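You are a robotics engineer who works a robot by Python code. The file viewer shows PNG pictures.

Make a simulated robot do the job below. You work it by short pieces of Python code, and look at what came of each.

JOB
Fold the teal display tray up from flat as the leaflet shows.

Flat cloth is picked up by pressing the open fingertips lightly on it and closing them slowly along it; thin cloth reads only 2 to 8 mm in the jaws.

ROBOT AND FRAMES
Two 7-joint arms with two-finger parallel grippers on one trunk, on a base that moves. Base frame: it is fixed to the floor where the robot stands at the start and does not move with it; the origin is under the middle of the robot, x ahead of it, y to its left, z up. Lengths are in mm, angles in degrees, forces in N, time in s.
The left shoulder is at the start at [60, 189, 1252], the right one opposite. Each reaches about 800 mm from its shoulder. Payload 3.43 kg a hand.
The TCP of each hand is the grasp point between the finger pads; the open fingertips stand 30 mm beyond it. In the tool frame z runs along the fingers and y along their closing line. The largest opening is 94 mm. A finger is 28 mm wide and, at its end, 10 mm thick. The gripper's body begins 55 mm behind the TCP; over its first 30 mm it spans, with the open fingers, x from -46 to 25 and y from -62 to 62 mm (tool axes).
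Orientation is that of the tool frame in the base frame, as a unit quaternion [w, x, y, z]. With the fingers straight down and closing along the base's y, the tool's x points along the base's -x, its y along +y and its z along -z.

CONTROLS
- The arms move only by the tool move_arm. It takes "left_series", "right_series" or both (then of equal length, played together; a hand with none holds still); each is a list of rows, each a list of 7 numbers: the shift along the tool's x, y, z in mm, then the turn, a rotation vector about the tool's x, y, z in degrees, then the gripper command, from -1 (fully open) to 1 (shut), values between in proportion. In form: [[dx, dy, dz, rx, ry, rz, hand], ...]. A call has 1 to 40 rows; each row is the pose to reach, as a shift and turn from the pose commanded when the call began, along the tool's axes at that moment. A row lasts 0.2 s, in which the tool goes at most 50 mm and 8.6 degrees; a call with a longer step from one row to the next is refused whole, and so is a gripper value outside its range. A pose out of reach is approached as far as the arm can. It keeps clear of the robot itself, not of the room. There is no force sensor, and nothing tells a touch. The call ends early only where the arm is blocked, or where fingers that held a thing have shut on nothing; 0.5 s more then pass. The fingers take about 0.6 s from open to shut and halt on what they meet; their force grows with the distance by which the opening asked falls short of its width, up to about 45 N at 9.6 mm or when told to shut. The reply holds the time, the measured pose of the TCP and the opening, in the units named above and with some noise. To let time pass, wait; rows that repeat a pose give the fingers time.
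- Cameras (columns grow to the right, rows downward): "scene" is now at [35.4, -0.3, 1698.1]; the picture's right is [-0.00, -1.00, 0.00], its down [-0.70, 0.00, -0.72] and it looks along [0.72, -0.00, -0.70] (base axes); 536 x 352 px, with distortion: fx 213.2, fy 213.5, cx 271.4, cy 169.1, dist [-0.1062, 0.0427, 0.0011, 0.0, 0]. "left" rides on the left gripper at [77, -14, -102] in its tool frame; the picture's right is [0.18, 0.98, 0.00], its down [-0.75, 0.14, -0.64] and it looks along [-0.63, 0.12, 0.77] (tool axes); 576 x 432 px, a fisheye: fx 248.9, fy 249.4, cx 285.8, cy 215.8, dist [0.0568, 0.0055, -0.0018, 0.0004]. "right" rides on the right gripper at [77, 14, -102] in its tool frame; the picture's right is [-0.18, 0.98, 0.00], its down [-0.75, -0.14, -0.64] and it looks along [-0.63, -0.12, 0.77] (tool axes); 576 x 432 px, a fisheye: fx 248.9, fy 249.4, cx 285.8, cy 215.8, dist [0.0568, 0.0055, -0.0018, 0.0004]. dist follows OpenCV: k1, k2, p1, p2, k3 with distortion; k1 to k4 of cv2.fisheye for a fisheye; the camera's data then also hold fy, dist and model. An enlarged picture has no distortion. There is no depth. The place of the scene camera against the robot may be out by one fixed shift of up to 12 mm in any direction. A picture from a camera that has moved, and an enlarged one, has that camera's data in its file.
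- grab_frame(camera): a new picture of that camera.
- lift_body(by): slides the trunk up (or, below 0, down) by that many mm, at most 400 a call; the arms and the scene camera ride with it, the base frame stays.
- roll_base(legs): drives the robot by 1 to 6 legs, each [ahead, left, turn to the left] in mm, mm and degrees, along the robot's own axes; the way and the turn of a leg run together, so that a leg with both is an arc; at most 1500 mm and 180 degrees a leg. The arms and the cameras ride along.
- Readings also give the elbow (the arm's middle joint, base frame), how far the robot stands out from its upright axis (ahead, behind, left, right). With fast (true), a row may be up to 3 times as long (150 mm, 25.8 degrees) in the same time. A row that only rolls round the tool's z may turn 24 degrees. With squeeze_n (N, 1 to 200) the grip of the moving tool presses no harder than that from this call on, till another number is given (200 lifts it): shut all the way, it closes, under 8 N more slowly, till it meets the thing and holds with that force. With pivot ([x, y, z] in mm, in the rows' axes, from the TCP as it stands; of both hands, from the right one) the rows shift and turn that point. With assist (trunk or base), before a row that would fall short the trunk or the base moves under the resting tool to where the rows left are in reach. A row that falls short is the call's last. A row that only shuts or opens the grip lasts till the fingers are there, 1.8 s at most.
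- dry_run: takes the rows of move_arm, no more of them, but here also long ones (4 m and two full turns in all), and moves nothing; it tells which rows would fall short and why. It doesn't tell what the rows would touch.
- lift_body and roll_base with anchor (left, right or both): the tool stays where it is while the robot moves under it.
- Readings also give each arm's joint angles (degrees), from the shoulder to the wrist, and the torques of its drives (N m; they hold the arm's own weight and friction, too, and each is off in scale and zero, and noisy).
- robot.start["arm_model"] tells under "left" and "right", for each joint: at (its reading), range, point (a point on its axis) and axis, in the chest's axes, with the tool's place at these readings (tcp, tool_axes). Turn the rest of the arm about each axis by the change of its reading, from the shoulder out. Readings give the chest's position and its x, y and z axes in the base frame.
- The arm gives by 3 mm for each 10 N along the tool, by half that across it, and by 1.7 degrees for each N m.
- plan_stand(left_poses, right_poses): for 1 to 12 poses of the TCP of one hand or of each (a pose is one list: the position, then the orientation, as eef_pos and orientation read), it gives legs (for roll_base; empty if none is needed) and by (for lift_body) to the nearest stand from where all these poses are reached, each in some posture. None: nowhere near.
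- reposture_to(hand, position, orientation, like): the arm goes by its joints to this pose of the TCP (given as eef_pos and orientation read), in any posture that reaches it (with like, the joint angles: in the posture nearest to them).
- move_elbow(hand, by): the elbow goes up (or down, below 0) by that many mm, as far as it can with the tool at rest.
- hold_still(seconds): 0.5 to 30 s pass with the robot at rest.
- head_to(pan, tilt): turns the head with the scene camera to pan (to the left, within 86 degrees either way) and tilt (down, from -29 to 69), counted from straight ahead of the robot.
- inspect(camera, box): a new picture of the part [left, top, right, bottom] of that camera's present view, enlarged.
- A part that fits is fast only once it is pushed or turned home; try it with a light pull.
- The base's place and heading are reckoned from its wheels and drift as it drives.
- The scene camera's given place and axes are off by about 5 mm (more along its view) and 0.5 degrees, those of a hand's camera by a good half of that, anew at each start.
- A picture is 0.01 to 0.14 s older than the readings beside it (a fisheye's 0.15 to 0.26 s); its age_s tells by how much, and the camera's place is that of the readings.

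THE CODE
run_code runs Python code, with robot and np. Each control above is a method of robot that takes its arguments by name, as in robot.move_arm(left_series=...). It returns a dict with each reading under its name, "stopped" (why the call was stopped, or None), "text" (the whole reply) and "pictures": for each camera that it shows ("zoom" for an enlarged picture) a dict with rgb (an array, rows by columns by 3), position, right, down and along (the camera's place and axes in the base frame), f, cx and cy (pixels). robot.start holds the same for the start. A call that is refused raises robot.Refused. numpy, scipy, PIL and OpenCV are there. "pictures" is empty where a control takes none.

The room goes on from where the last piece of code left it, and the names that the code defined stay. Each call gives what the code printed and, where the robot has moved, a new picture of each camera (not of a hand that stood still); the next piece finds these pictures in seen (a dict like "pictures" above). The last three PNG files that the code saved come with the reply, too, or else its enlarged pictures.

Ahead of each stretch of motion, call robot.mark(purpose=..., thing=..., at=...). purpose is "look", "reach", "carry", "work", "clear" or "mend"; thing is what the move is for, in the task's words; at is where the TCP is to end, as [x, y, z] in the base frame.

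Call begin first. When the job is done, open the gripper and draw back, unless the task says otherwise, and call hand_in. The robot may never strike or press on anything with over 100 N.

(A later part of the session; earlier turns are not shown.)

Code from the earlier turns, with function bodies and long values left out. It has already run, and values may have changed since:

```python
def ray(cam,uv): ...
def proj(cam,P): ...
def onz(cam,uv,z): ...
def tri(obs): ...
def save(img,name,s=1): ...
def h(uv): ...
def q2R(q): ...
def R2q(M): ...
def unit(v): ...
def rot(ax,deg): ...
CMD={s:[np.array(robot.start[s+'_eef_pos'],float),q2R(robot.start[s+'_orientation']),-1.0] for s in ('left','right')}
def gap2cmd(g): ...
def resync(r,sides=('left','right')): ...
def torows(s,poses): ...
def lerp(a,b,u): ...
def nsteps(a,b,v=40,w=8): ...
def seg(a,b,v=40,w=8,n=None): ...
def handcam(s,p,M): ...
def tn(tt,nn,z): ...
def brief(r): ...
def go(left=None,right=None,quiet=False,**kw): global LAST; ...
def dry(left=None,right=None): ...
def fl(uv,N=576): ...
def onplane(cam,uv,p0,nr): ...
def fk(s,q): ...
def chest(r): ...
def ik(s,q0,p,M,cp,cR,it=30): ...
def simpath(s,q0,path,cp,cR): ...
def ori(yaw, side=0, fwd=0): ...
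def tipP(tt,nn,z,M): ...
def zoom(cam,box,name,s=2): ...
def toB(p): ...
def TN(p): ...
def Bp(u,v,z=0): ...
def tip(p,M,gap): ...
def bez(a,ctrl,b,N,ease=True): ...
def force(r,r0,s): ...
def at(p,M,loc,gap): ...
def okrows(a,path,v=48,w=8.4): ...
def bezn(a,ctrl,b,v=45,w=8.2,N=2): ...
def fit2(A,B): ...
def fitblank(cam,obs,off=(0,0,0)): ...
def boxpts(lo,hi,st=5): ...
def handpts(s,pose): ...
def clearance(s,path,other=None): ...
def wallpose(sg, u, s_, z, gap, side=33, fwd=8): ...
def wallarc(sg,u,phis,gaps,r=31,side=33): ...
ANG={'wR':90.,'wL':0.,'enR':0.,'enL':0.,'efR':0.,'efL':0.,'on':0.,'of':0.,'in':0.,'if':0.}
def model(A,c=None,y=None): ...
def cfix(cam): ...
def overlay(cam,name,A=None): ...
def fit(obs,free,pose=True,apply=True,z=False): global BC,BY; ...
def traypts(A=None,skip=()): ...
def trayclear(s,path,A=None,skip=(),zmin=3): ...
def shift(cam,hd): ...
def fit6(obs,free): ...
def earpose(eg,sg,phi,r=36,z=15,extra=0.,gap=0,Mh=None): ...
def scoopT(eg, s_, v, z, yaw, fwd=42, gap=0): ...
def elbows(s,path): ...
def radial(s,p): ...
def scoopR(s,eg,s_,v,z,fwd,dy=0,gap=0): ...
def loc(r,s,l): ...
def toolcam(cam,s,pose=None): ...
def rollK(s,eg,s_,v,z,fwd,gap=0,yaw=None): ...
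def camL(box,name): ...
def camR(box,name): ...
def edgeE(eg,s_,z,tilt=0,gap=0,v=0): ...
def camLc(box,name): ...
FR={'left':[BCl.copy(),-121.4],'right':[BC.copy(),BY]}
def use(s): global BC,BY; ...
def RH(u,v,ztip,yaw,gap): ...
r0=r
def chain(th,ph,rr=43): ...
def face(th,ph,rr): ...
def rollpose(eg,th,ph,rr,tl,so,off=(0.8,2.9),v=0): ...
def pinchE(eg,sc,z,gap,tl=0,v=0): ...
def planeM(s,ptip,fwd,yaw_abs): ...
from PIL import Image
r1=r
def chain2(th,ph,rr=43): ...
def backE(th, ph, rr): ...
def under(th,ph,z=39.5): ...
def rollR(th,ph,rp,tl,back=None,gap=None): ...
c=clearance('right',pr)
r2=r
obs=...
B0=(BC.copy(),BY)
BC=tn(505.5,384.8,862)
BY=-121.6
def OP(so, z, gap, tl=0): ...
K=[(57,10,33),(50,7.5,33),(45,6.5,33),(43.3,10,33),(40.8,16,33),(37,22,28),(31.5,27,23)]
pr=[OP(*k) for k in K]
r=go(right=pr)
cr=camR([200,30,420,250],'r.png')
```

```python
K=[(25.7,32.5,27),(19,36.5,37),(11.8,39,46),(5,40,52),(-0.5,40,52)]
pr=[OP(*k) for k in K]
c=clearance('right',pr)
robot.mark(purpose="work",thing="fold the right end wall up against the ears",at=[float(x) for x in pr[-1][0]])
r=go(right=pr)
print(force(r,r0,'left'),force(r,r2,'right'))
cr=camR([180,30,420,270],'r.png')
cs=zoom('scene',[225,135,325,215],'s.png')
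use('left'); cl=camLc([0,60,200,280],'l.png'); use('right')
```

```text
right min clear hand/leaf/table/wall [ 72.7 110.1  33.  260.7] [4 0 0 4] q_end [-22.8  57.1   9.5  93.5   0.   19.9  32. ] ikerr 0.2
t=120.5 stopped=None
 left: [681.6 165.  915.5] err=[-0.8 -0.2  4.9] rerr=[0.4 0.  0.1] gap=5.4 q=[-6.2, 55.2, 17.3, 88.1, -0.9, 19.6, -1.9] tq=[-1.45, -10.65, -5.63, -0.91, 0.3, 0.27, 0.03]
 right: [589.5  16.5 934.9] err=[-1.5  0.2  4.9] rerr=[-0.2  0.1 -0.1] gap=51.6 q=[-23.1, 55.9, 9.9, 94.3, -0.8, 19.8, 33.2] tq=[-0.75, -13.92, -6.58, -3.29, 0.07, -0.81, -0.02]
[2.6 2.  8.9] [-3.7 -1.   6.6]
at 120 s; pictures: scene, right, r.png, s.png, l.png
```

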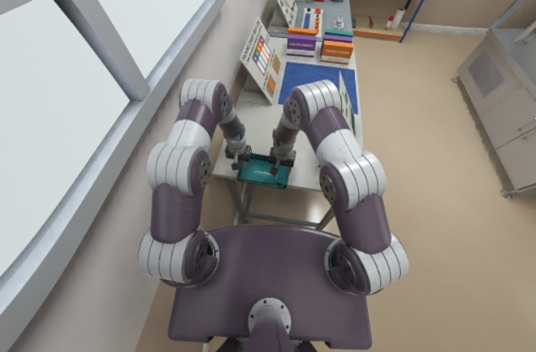

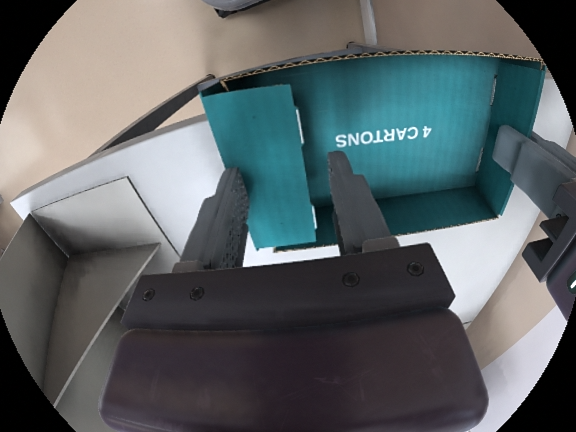

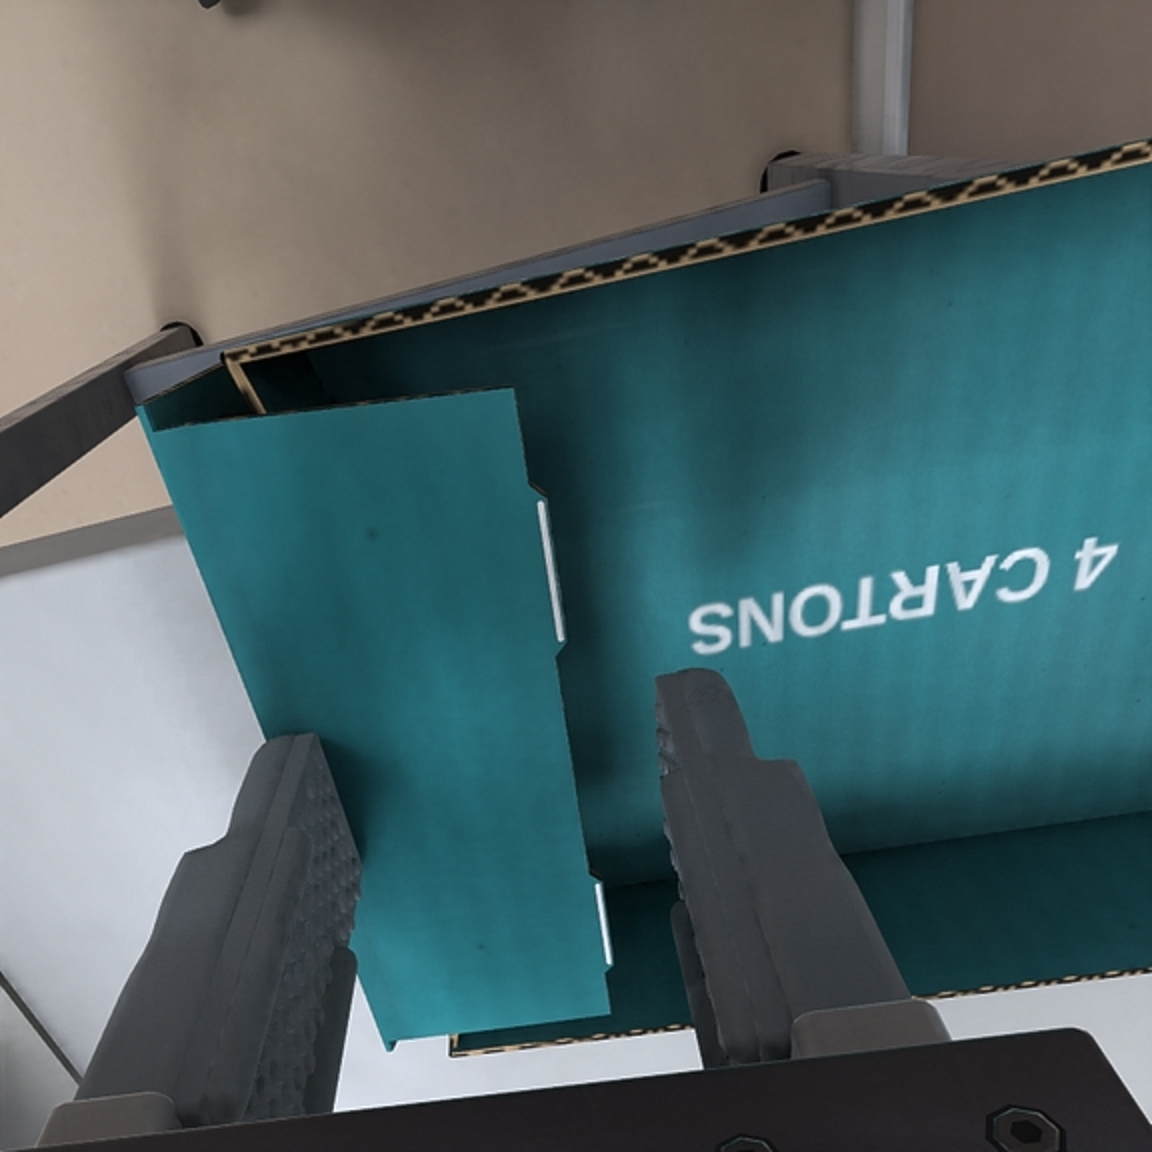

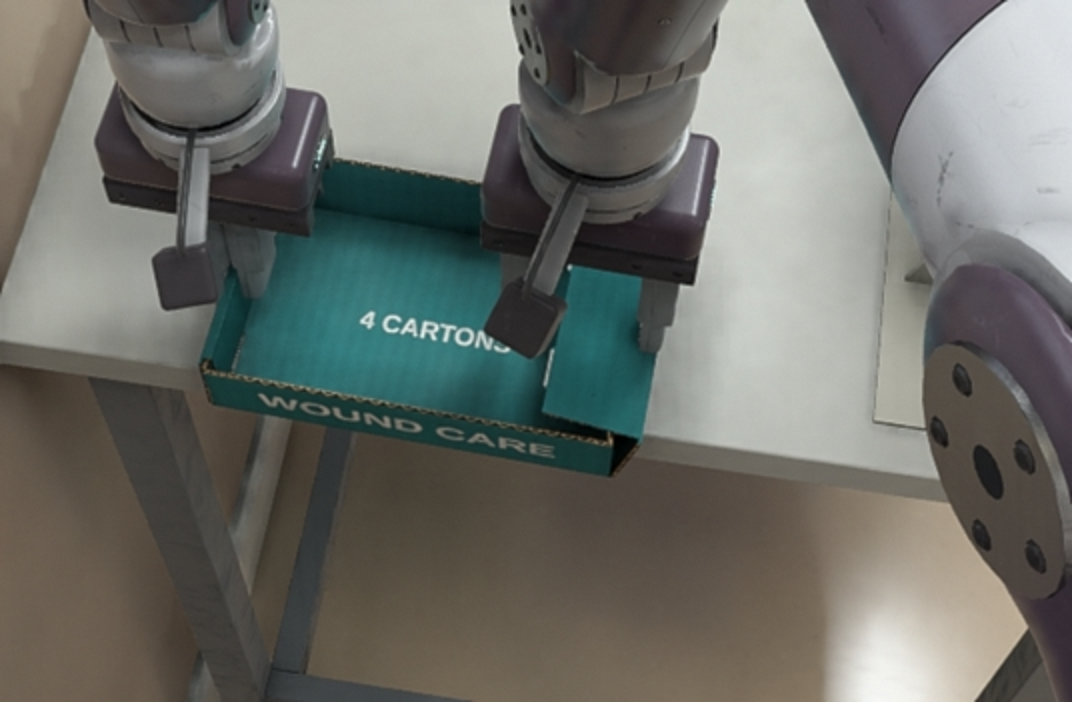

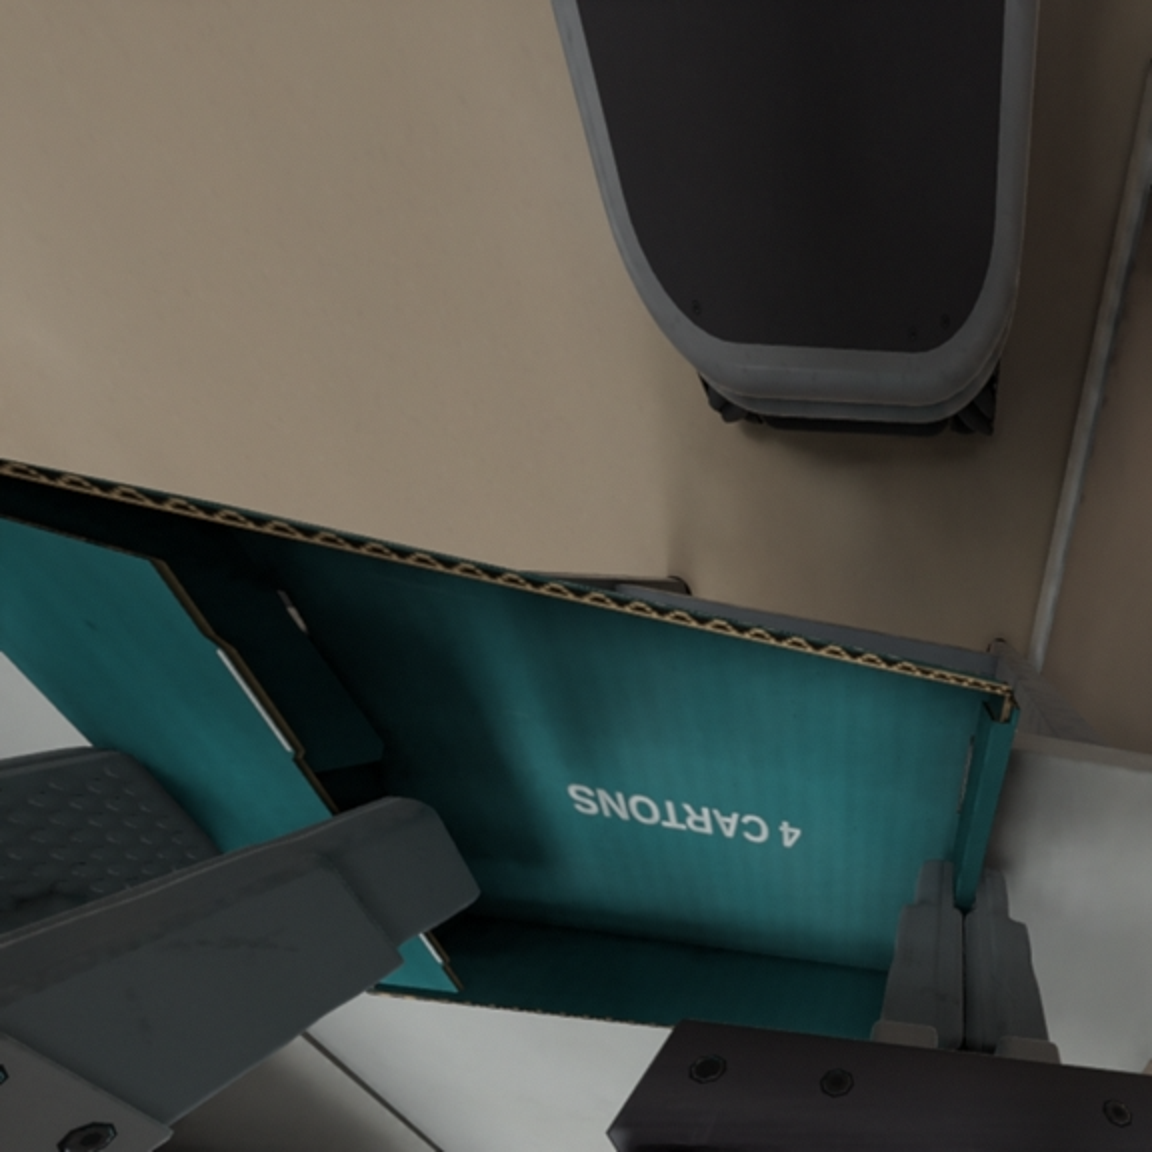

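```python
ANG.update(of=70,efR=100,efL=100); ANG['if']=108
obs=[(cr,{'fRo1':(139,404),'fLo1':(391,1050),'fRi2':(514,389),'fLi2':(610,1013),'fRt0':(529,484),'fRt3':(556,657),'fLt3':(590,872),'fLt0':(604,970),'fRw':(230,357),'fLw':(452,1055)})]
B0=(BC.copy(),BY)
for zf in (False,True):
    fit(obs,['wR','wL','of','if'],pose=True,apply=True,z=zf)
    P=model(ANG)[0]
    print('knee',toB(P['fRo1'])-[100.4,0,0],'edge',toB(P['fRi2'])-[100.4,0,0],'tcp meas',toB(r['right_eef_pos'])-[100.4,0,0],'cmd',toB(CMD['right'][0])-[100.4,0,0])
    for px in [(318,735),(656,677)]: print('pad corner',toB(onz(cr,np.array(px)/2,r['right_eef_pos'][2]-29.5))-[100.4,0,0])
    BC,BY=B0[0].copy(),B0[1]
use('left'); cl2=camLc([0,100,130,250],'l2.png'); use('right')
im=np.array(Image.open('l2.png')).astype(float)/255
Image.fromarray((np.clip(im*2,0,1)**0.6*255).astype(np.uint8)).save('l2.png')
```

```text
centre [504.3 386.2 862. ] yaw -121.91 {'wR': np.float64(86.6), 'wL': np.float64(85.7), 'of': np.float64(76.9), 'if': np.float64(105.0)} res [1.  1.1 0.6 0.2 0.4 0.6 0.5 0.5 0.1 0.1]
knee [ 10.1 -61.7  42.8] edge [-35.4 -55.8  44.5] tcp meas [-23.2   0.5  72.9] cmd [-23.8   1.9  68. ]
pad corner [  2.9 -13.3  43.4]
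pad corner [-50.  -13.4  43.4]
centre [504.5 385.9 861.3] yaw -121.89 {'wR': np.float64(86.5), 'wL': np.float64(84.9), 'of': np.float64(77.2), 'if': np.float64(104.2)} res [1.1 0.9 0.5 0.3 0.3 0.6 0.5 0.5 0.1 0.1]
knee [  9.9 -61.7  42.9] edge [-35.6 -55.8  45. ] tcp meas [-23.5   0.3  73.6] cmd [-24.1   1.7  68.7]
pad corner [  2.6 -13.4  44.1]
pad corner [-50.3 -13.6  44.1]
at 120 s; pictures: l2.png
```

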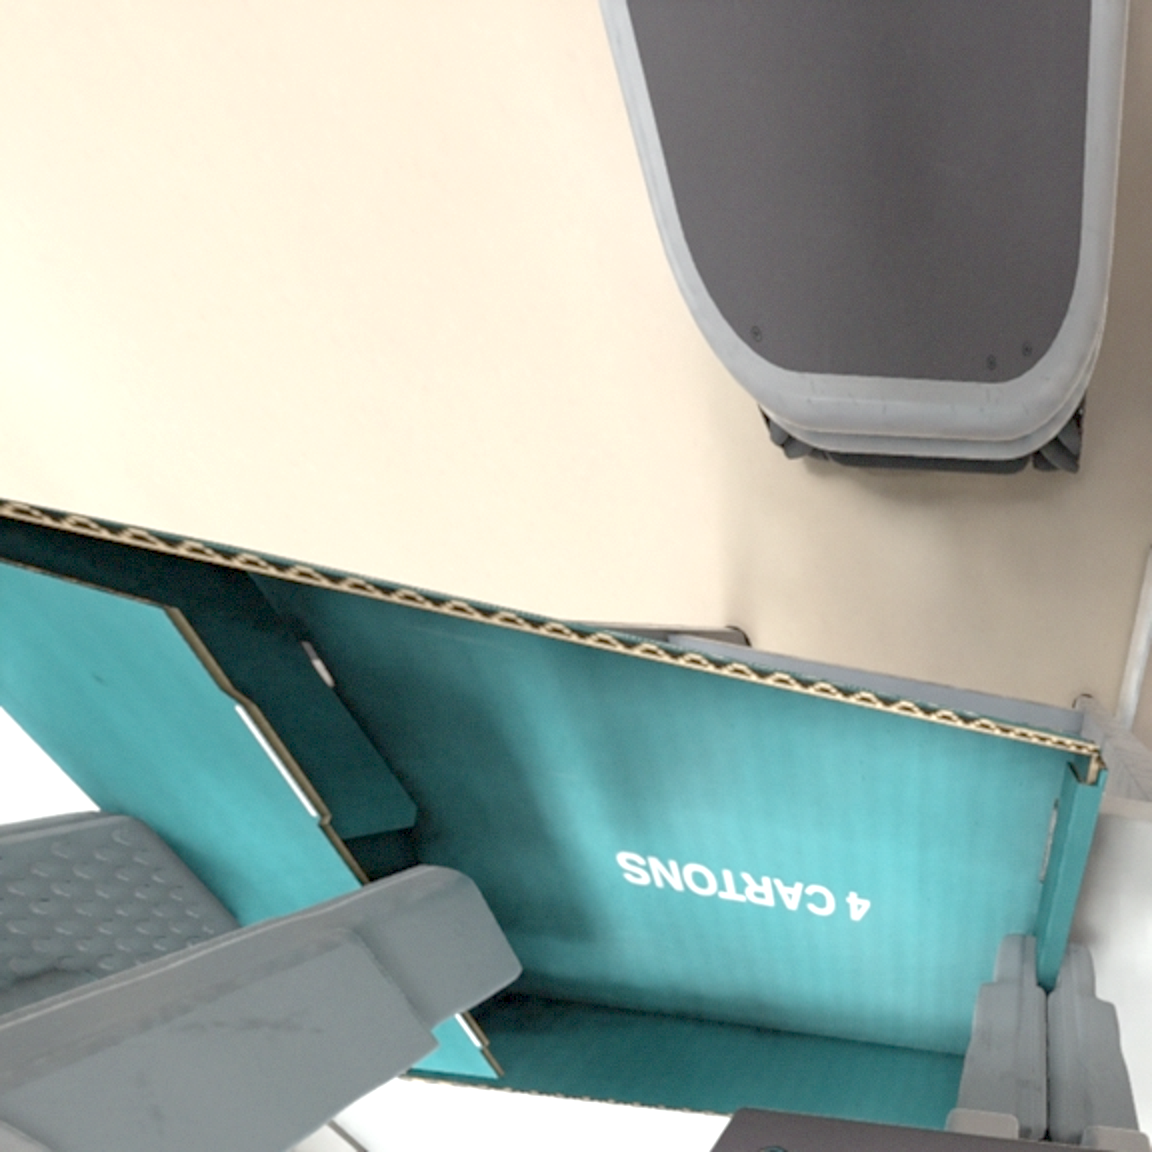

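```python
BC=tn(504.4,386,862); BY=-121.9; FR['right']=[BC.copy(),BY]
def OP(so,z,gap,tl=0,v=0.8): # by the outer pad's tip edge
    t=np.radians(tl)
    return edgeE(1,so-gap*np.cos(t),z+gap*np.sin(t)-0.8,tl,gap,v=v)
K=[(0.5,44,52),(-5.5,47.7,48),(-13,49.5,42),(-21,50,36),(-28,49,30)]
pr=[OP(*k) for k in K]
c=clearance('right',pr); assert c[:,0].min()>25
robot.mark(purpose="work",thing="stand the right end wall up and start rolling its inner wall",at=[float(x) for x in pr[-1][0]])
r=go(right=pr)
print(force(r,r0,'left'),force(r,r2,'right'))
cr=camR([180,30,420,270],'r.png')
cs=zoom('scene',[225,135,325,215],'s.png')
use('left'); cl=camLc([0,60,200,280],'l.png'); use('right')
im=np.array(Image.open('l.png')).astype(float)/255
Image.fromarray((np.clip(im*1.7,0,1)**0.65*255).astype(np.uint8)).save('l.png')
```

```text
right min clear hand/leaf/table/wall [ 53.6 144.2  45.7 241.6] [4 0 0 4] q_end [-24.9  56.7   8.7  92.1   0.1  22.5  34.4] ikerr 0.1
t=122.4 stopped=None
 left: [681.6 165.  915.5] err=[-0.8 -0.2  4.9] rerr=[0.3 0.  0.2] gap=5.4 q=[-6.2, 55.0, 17.4, 88.4, -0.8, 19.4, -2.0] tq=[-1.27, -10.86, -5.92, -1.36, 0.13, -0.04, 0.08]
 right: [599.3  32.3 942.5] err=[-0.9 -0.6  2.3] rerr=[-0.  -0.5 -0.3] gap=30.1 q=[-25.1, 55.6, 9.2, 93.1, -0.1, 21.8, 35.0] tq=[-0.15, -16.78, -7.87, -2.76, -0.01, -0.04, -0.08]
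[0.6 1.1 9.9] [-0.3  0.1 -2.8]
at 122 s; pictures: scene, right, r.png, s.png, l.png
```

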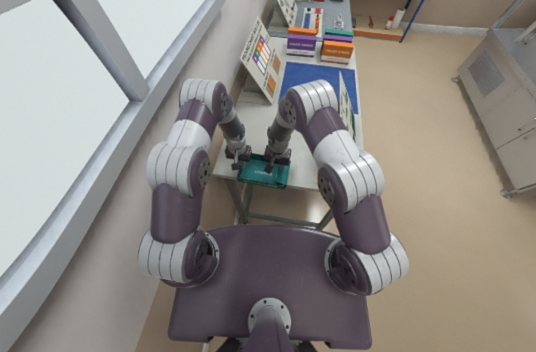

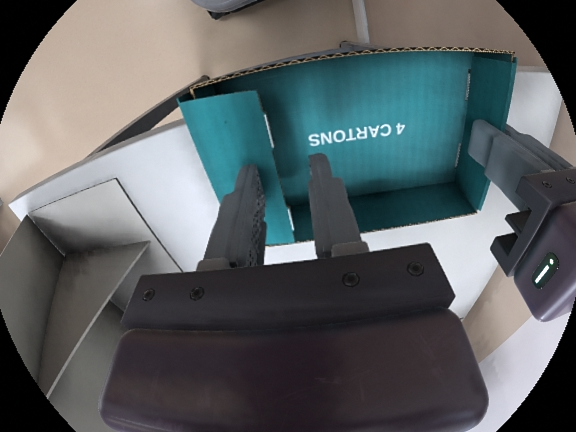

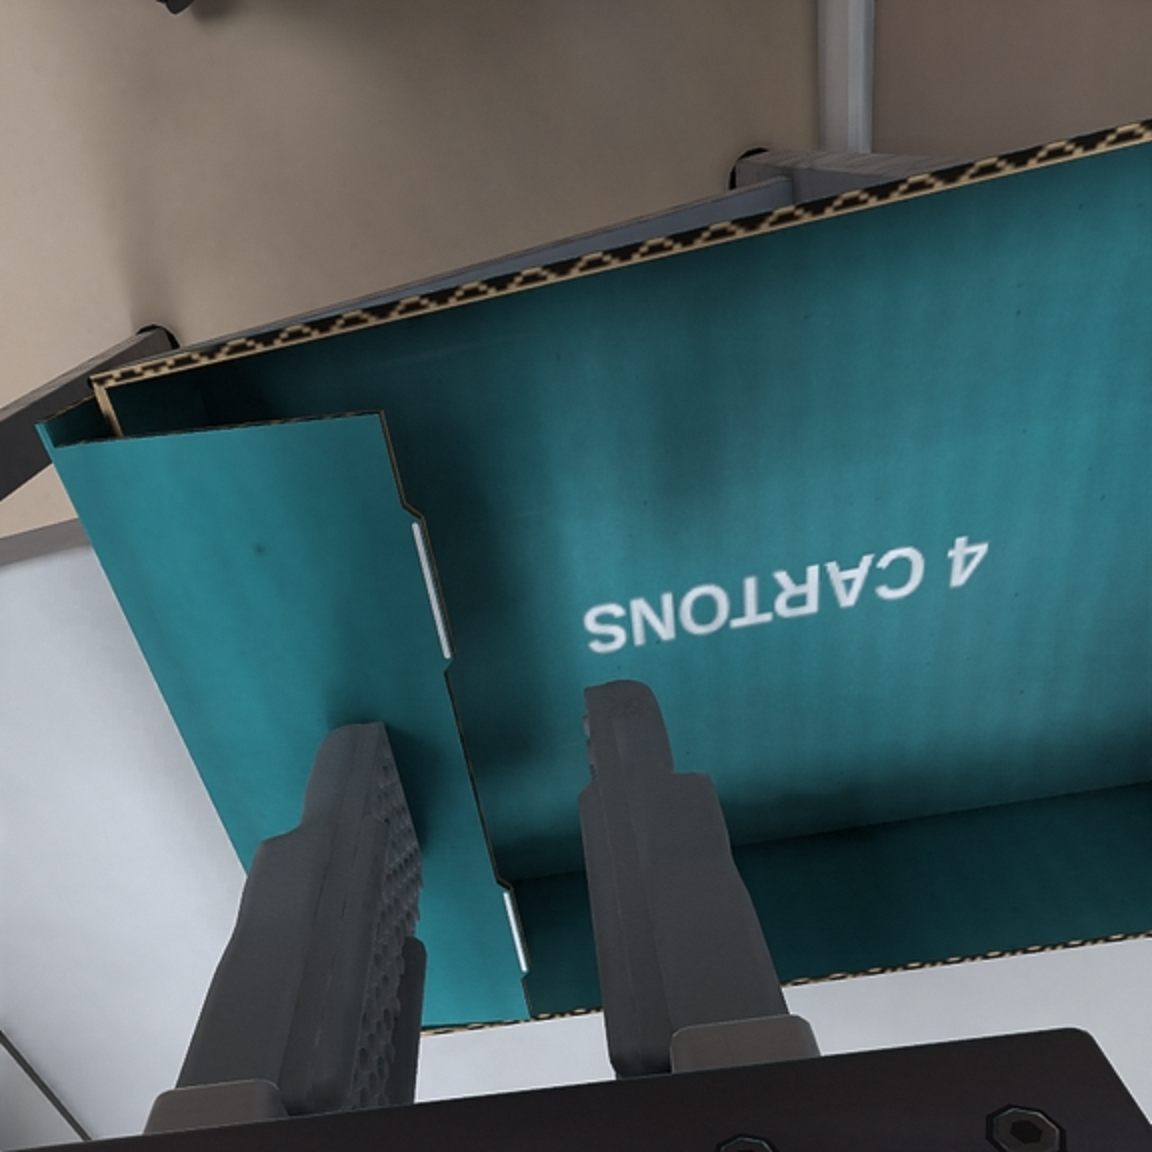

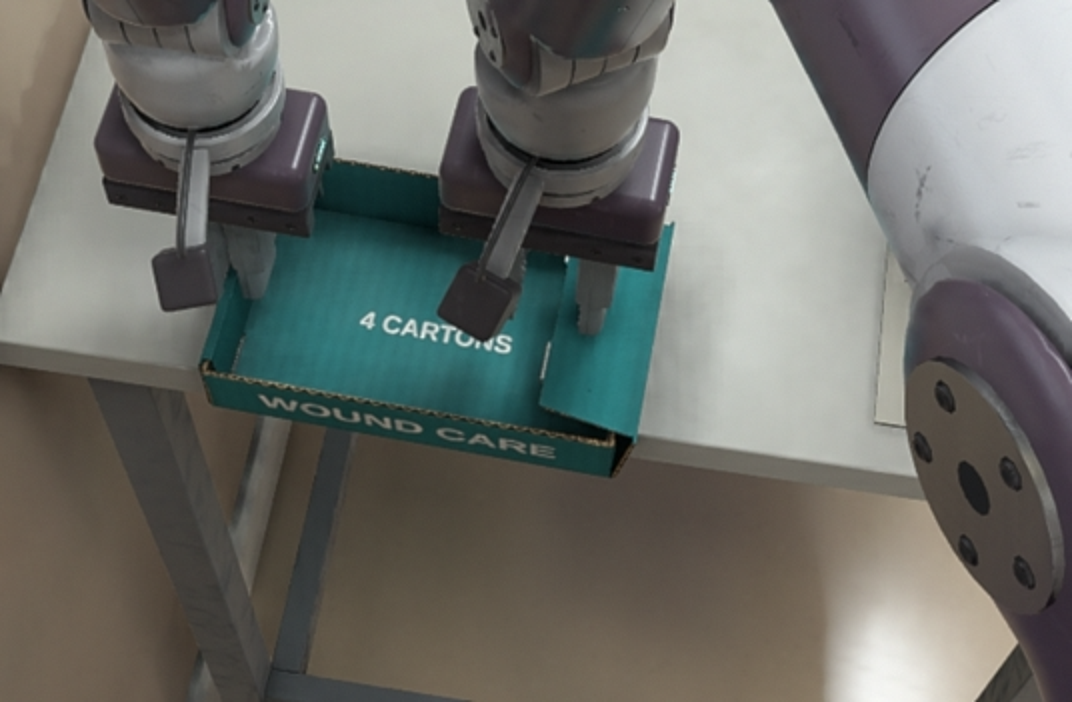

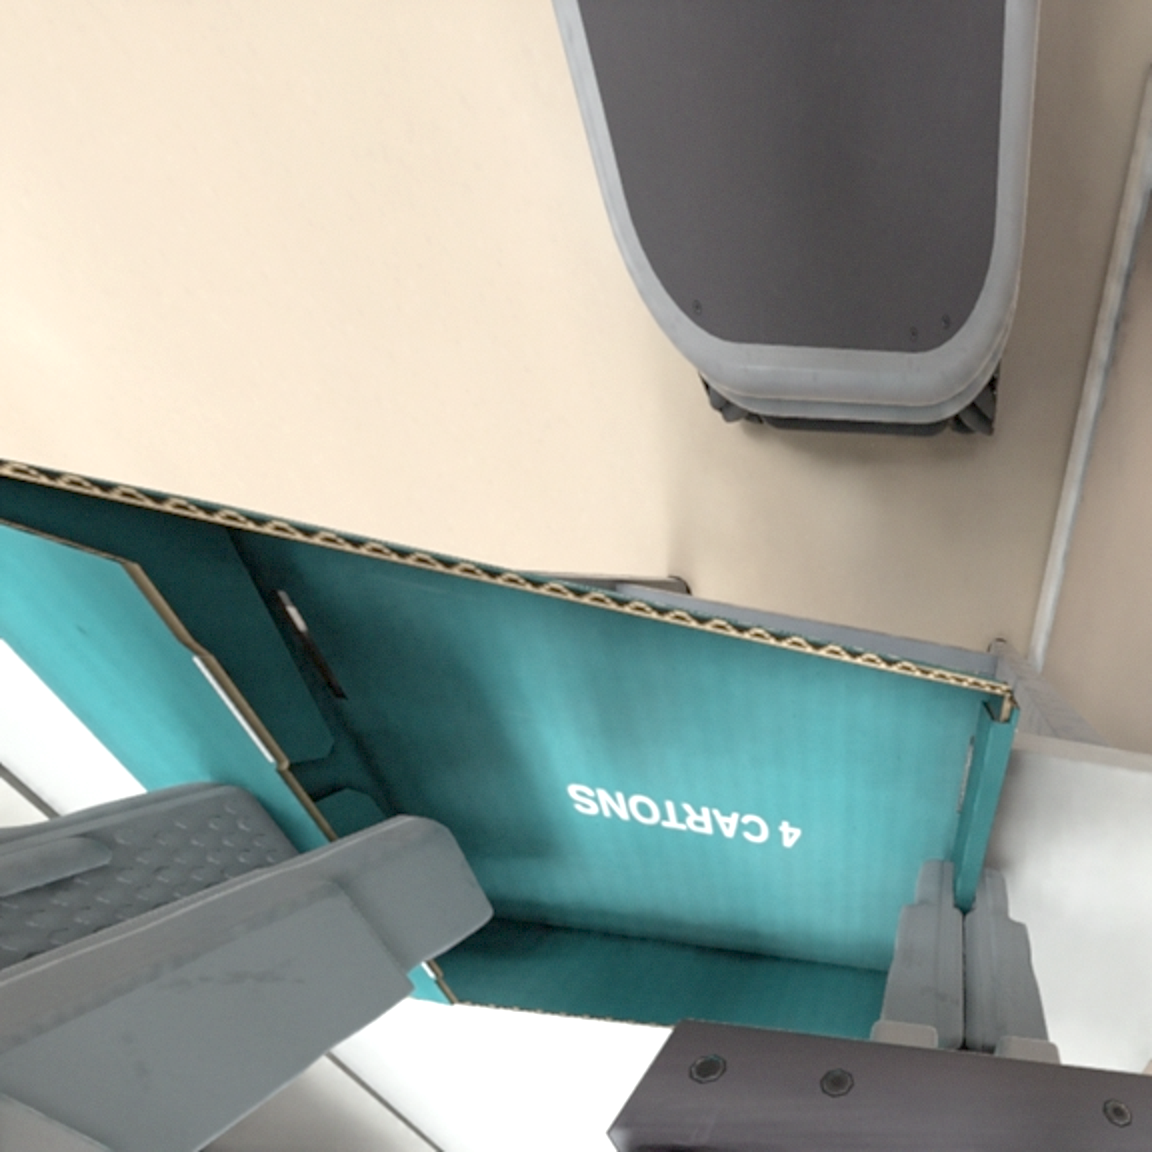

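```python
def backO(th,ph,rr,tl,gap,push=0):
    b=np.radians(ph); nrm=np.array([np.sin(b),-np.cos(b)]); t=np.radians(tl)
    cen=chain2(th,ph,rr)[2]+(3.8-push)*nrm
    yd=np.array([np.cos(t),-np.sin(t)]); up=np.array([np.sin(t),np.cos(t)])
    p=cen-7.3*yd-3*up
    print((th,ph),np.round(p,1))
    return OP(p[0]-0.8,p[1]-1.0,gap,tl)
pr=[backO(82,185,25.5,0,30),backO(84,199,26.5,0,27),backO(86,213,27.5,-3,23),backO(87,227,28,-6,20)]
p2=[backO(88,240,28,-10,20),backO(89,252,27.5,-13,20),backO(90,262,27,-14,20),backO(90,270,27,-14,20),backO(90,270,27.5,-14,20,1.5)]
print(dry(right=pr+p2)); c=clearance('right',pr+p2); print(c[:,0]); assert c[:,0].min()>20
robot.mark(purpose="work",thing="roll the right inner wall over the ears",at=[float(x) for x in pr[-1][0]])
r=go(right=pr)
print(force(r,r0,'left'),force(r,r2,'right'))
cr=camR([180,30,420,270],'r.png')
cs=zoom('scene',[225,135,325,215],'s.png')
use('left'); cl=camLc([0,60,200,280],'l.png'); use('right')
```

```text
(82, 185) [-30.9  42.7]
(84, 199) [-33.   35.8]
(86, 213) [-33.2  28.7]
(87, 227) [-30.6  22.2]
(88, 240) [-26.5  17.2]
(89, 252) [-21.9  14.2]
(90, 262) [-18.   12.8]
(90, 270) [-14.2  12. ]
(90, 270) [-12.7  11.5]
every row is in reach
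right min clear hand/leaf/table/wall [ 27.3 153.    4.9 203.6] [6 8 8 6] q_end [-28.8  66.9   7.5  81.9 -19.7  34.1  55.8] ikerr 0.1
[49.9 49.2 44.1 41.1 36.2 27.6 27.3 30.9 32.4]
t=123.6 stopped=None
 left: [681.6 165.1 915.5] err=[-0.8 -0.1  4.9] rerr=[0.2 0.2 0.2] gap=5.4 q=[-6.2, 55.0, 17.4, 88.3, -0.6, 19.4, -2.2] tq=[-0.87, -10.68, -5.9, -1.31, 0.01, 0.15, 0.07]
 right: [600.2  34.3 914.1] err=[-0.7  0.1  2.9] rerr=[ 0.  -0.5 -0.2] gap=20.3 q=[-27.7, 61.8, 8.8, 86.9, -11.0, 26.1, 47.6] tq=[0.66, -16.1, -8.0, -3.16, -0.16, -0.06, -0.08]
[ 0.5 -0.5  8.9] [-1.2  1.7 -2. ]
at 124 s; pictures: scene, right, r.png, s.png, l.png
```

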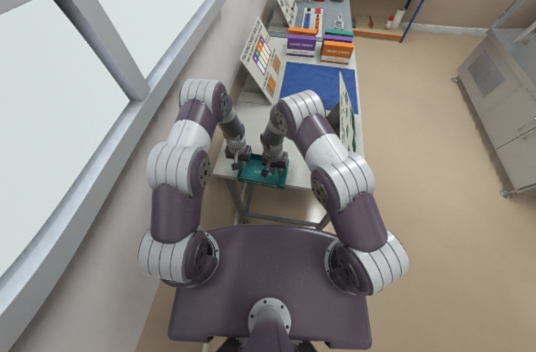

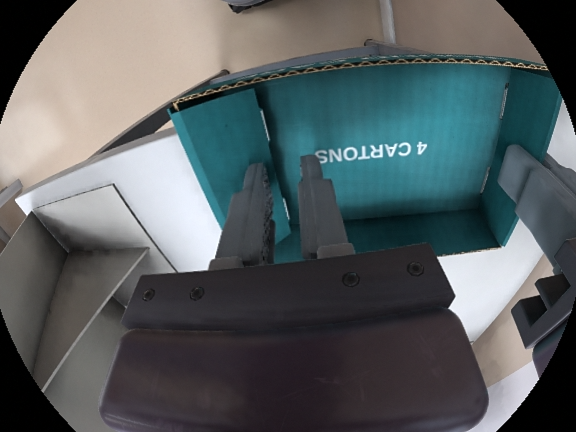

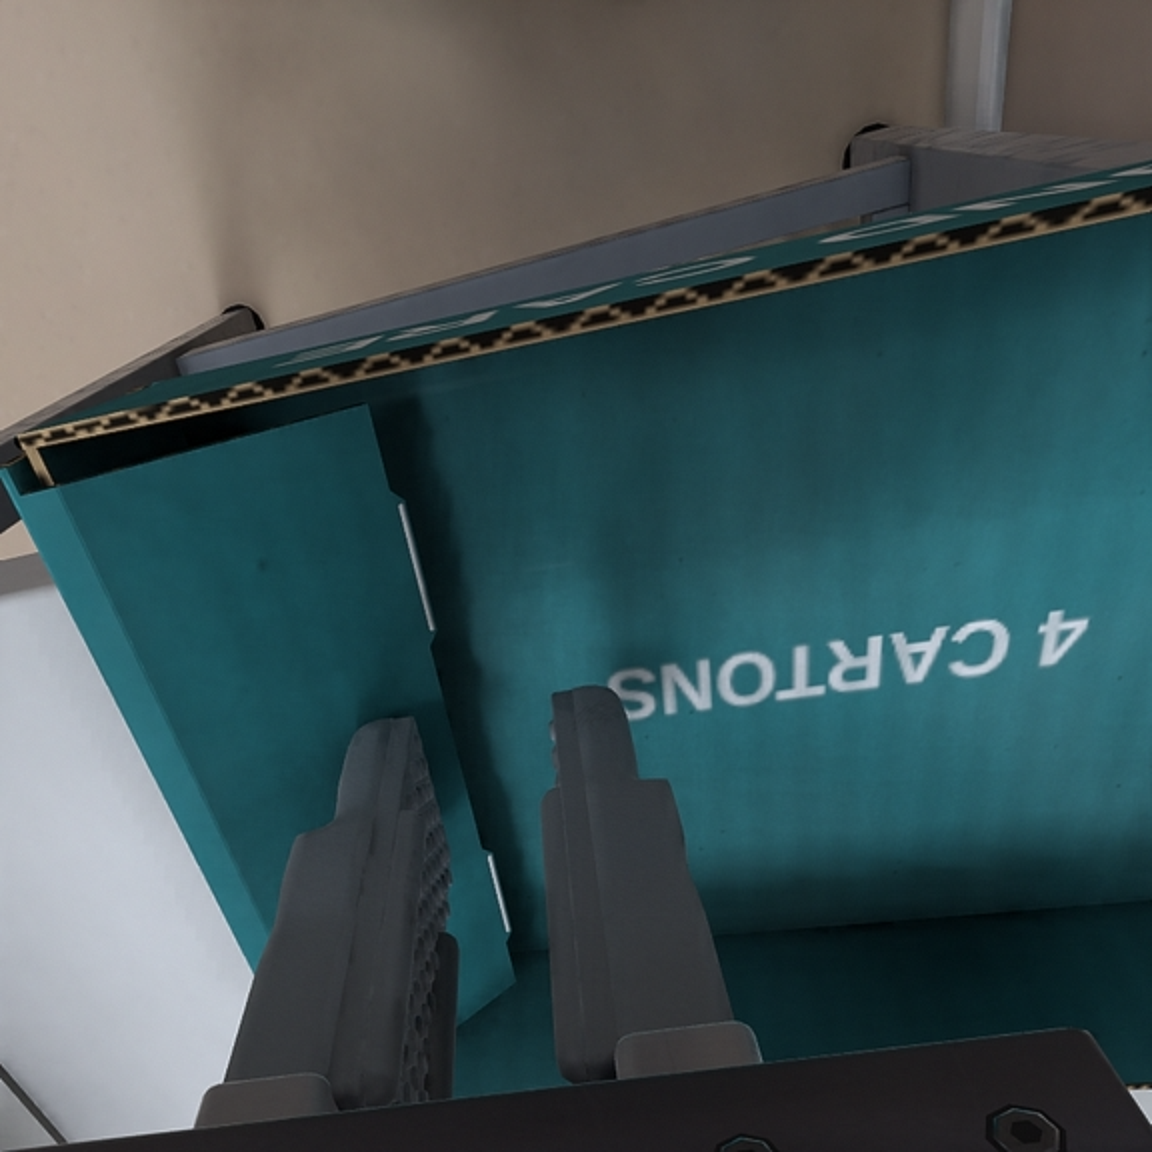

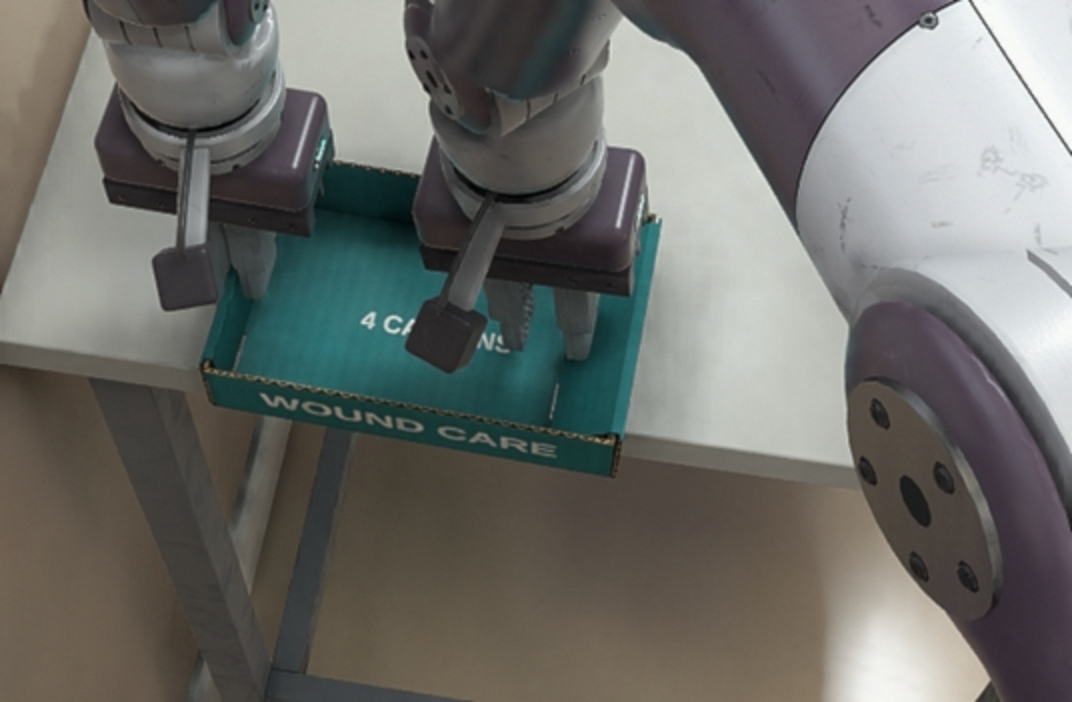

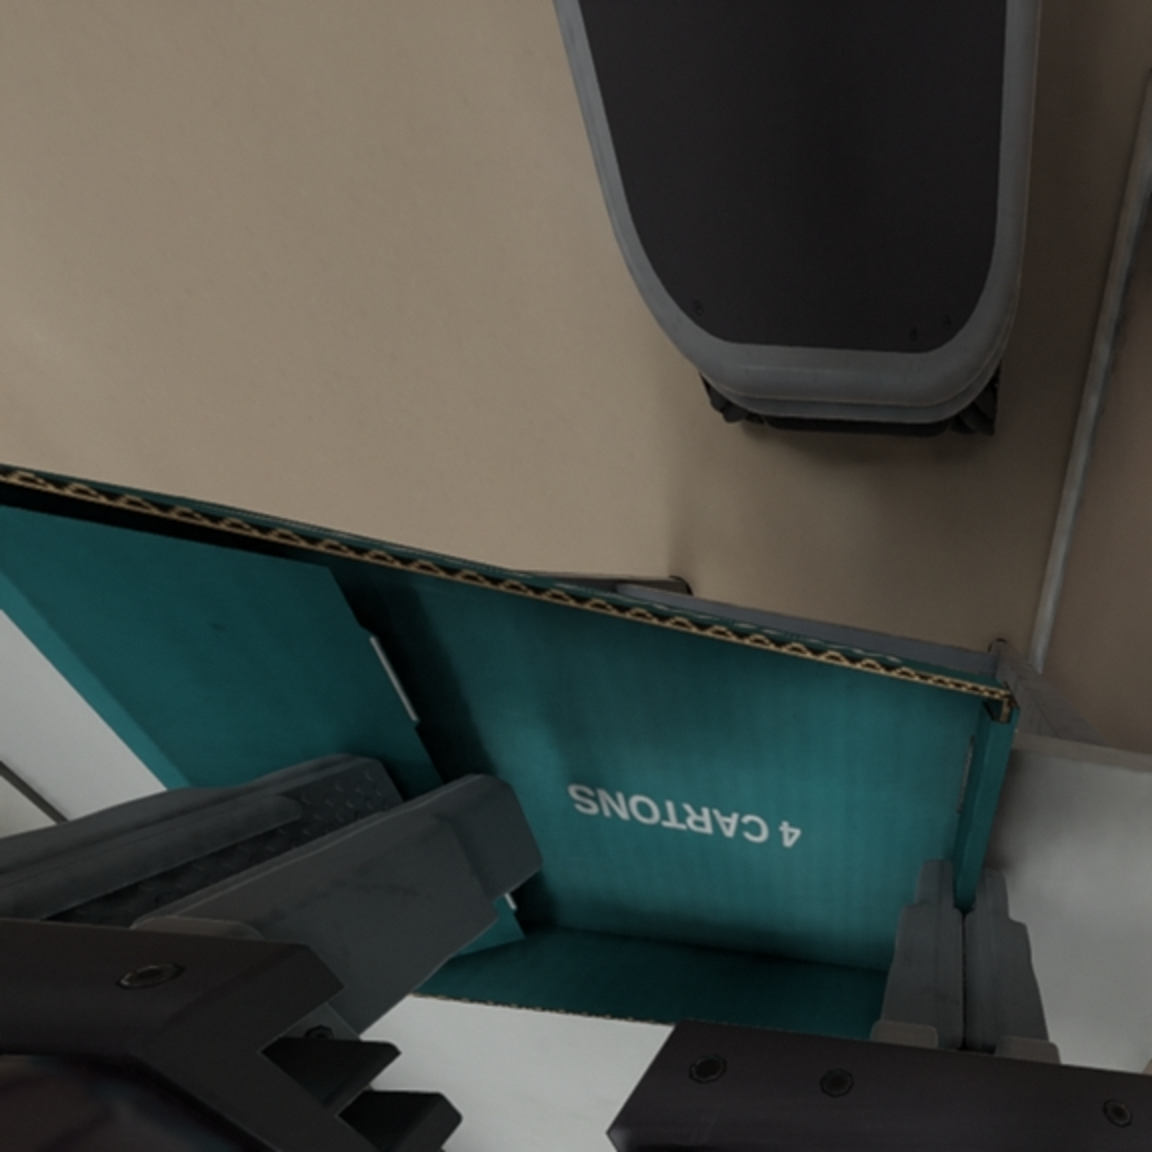

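```python
r3=r
p2=[backO(88.5,240,28,-10,14),backO(89,252,27.5,-13,14),backO(90,262,27,-14,14),backO(90,270,27,-14,14),backO(90,270,28,-14,14,1.5)]
c=clearance('right',p2); assert c[:,0].min()>20
robot.mark(purpose="work",thing="press the right inner wall out against the ears, tabs into the slots",at=[float(x) for x in p2[-1][0]])
r=go(right=p2)
print(force(r,r0,'left'),force(r,r3,'right'))
print([l for l in r['text'].split('\n') if 'click' in l.lower() or 'hear' in l.lower()])
cr=camR([180,50,340,210],'r.png')
cs=zoom('scene',[225,135,325,215],'s.png')
use('left'); cl=camLc([0,60,130,230],'l.png'); use('right')
```

```text
(88.5, 240) [-26.9  17.2]
(89, 252) [-21.9  14.2]
(90, 262) [-18.   12.8]
(90, 270) [-14.2  12. ]
(90, 270) [-12.7  11. ]
right min clear hand/leaf/table/wall [ 30.1 153.    5.9 206.5] [2 4 4 2] q_end [-28.5  66.5   8.   82.1 -20.   33.8  55.7] ikerr 0.1
t=124.9 stopped=None
 left: [680.9 163.2 916. ] err=[-1.5 -2.   5.4] rerr=[0.  0.5 0.4] gap=5.4 q=[-6.3, 55.0, 17.4, 88.3, 0.3, 19.5, -2.7] tq=[2.47, -11.6, -5.58, -1.0, -0.63, -0.17, -0.1]
 right: [596.   23.2 904. ] err=[4.  3.4 5.4] rerr=[ 0.4 -0.8  0. ] gap=12.5 q=[-29.0, 65.2, 8.4, 82.9, -19.7, 32.8, 56.1] tq=[5.66, -12.63, -3.24, 1.43, -1.12, 2.12, 0.02]
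[-4.1 -7.2 10.8] [ 6.5 11.7  4.5]
[]
at 125 s; pictures: scene, right, r.png, s.png, l.png
```

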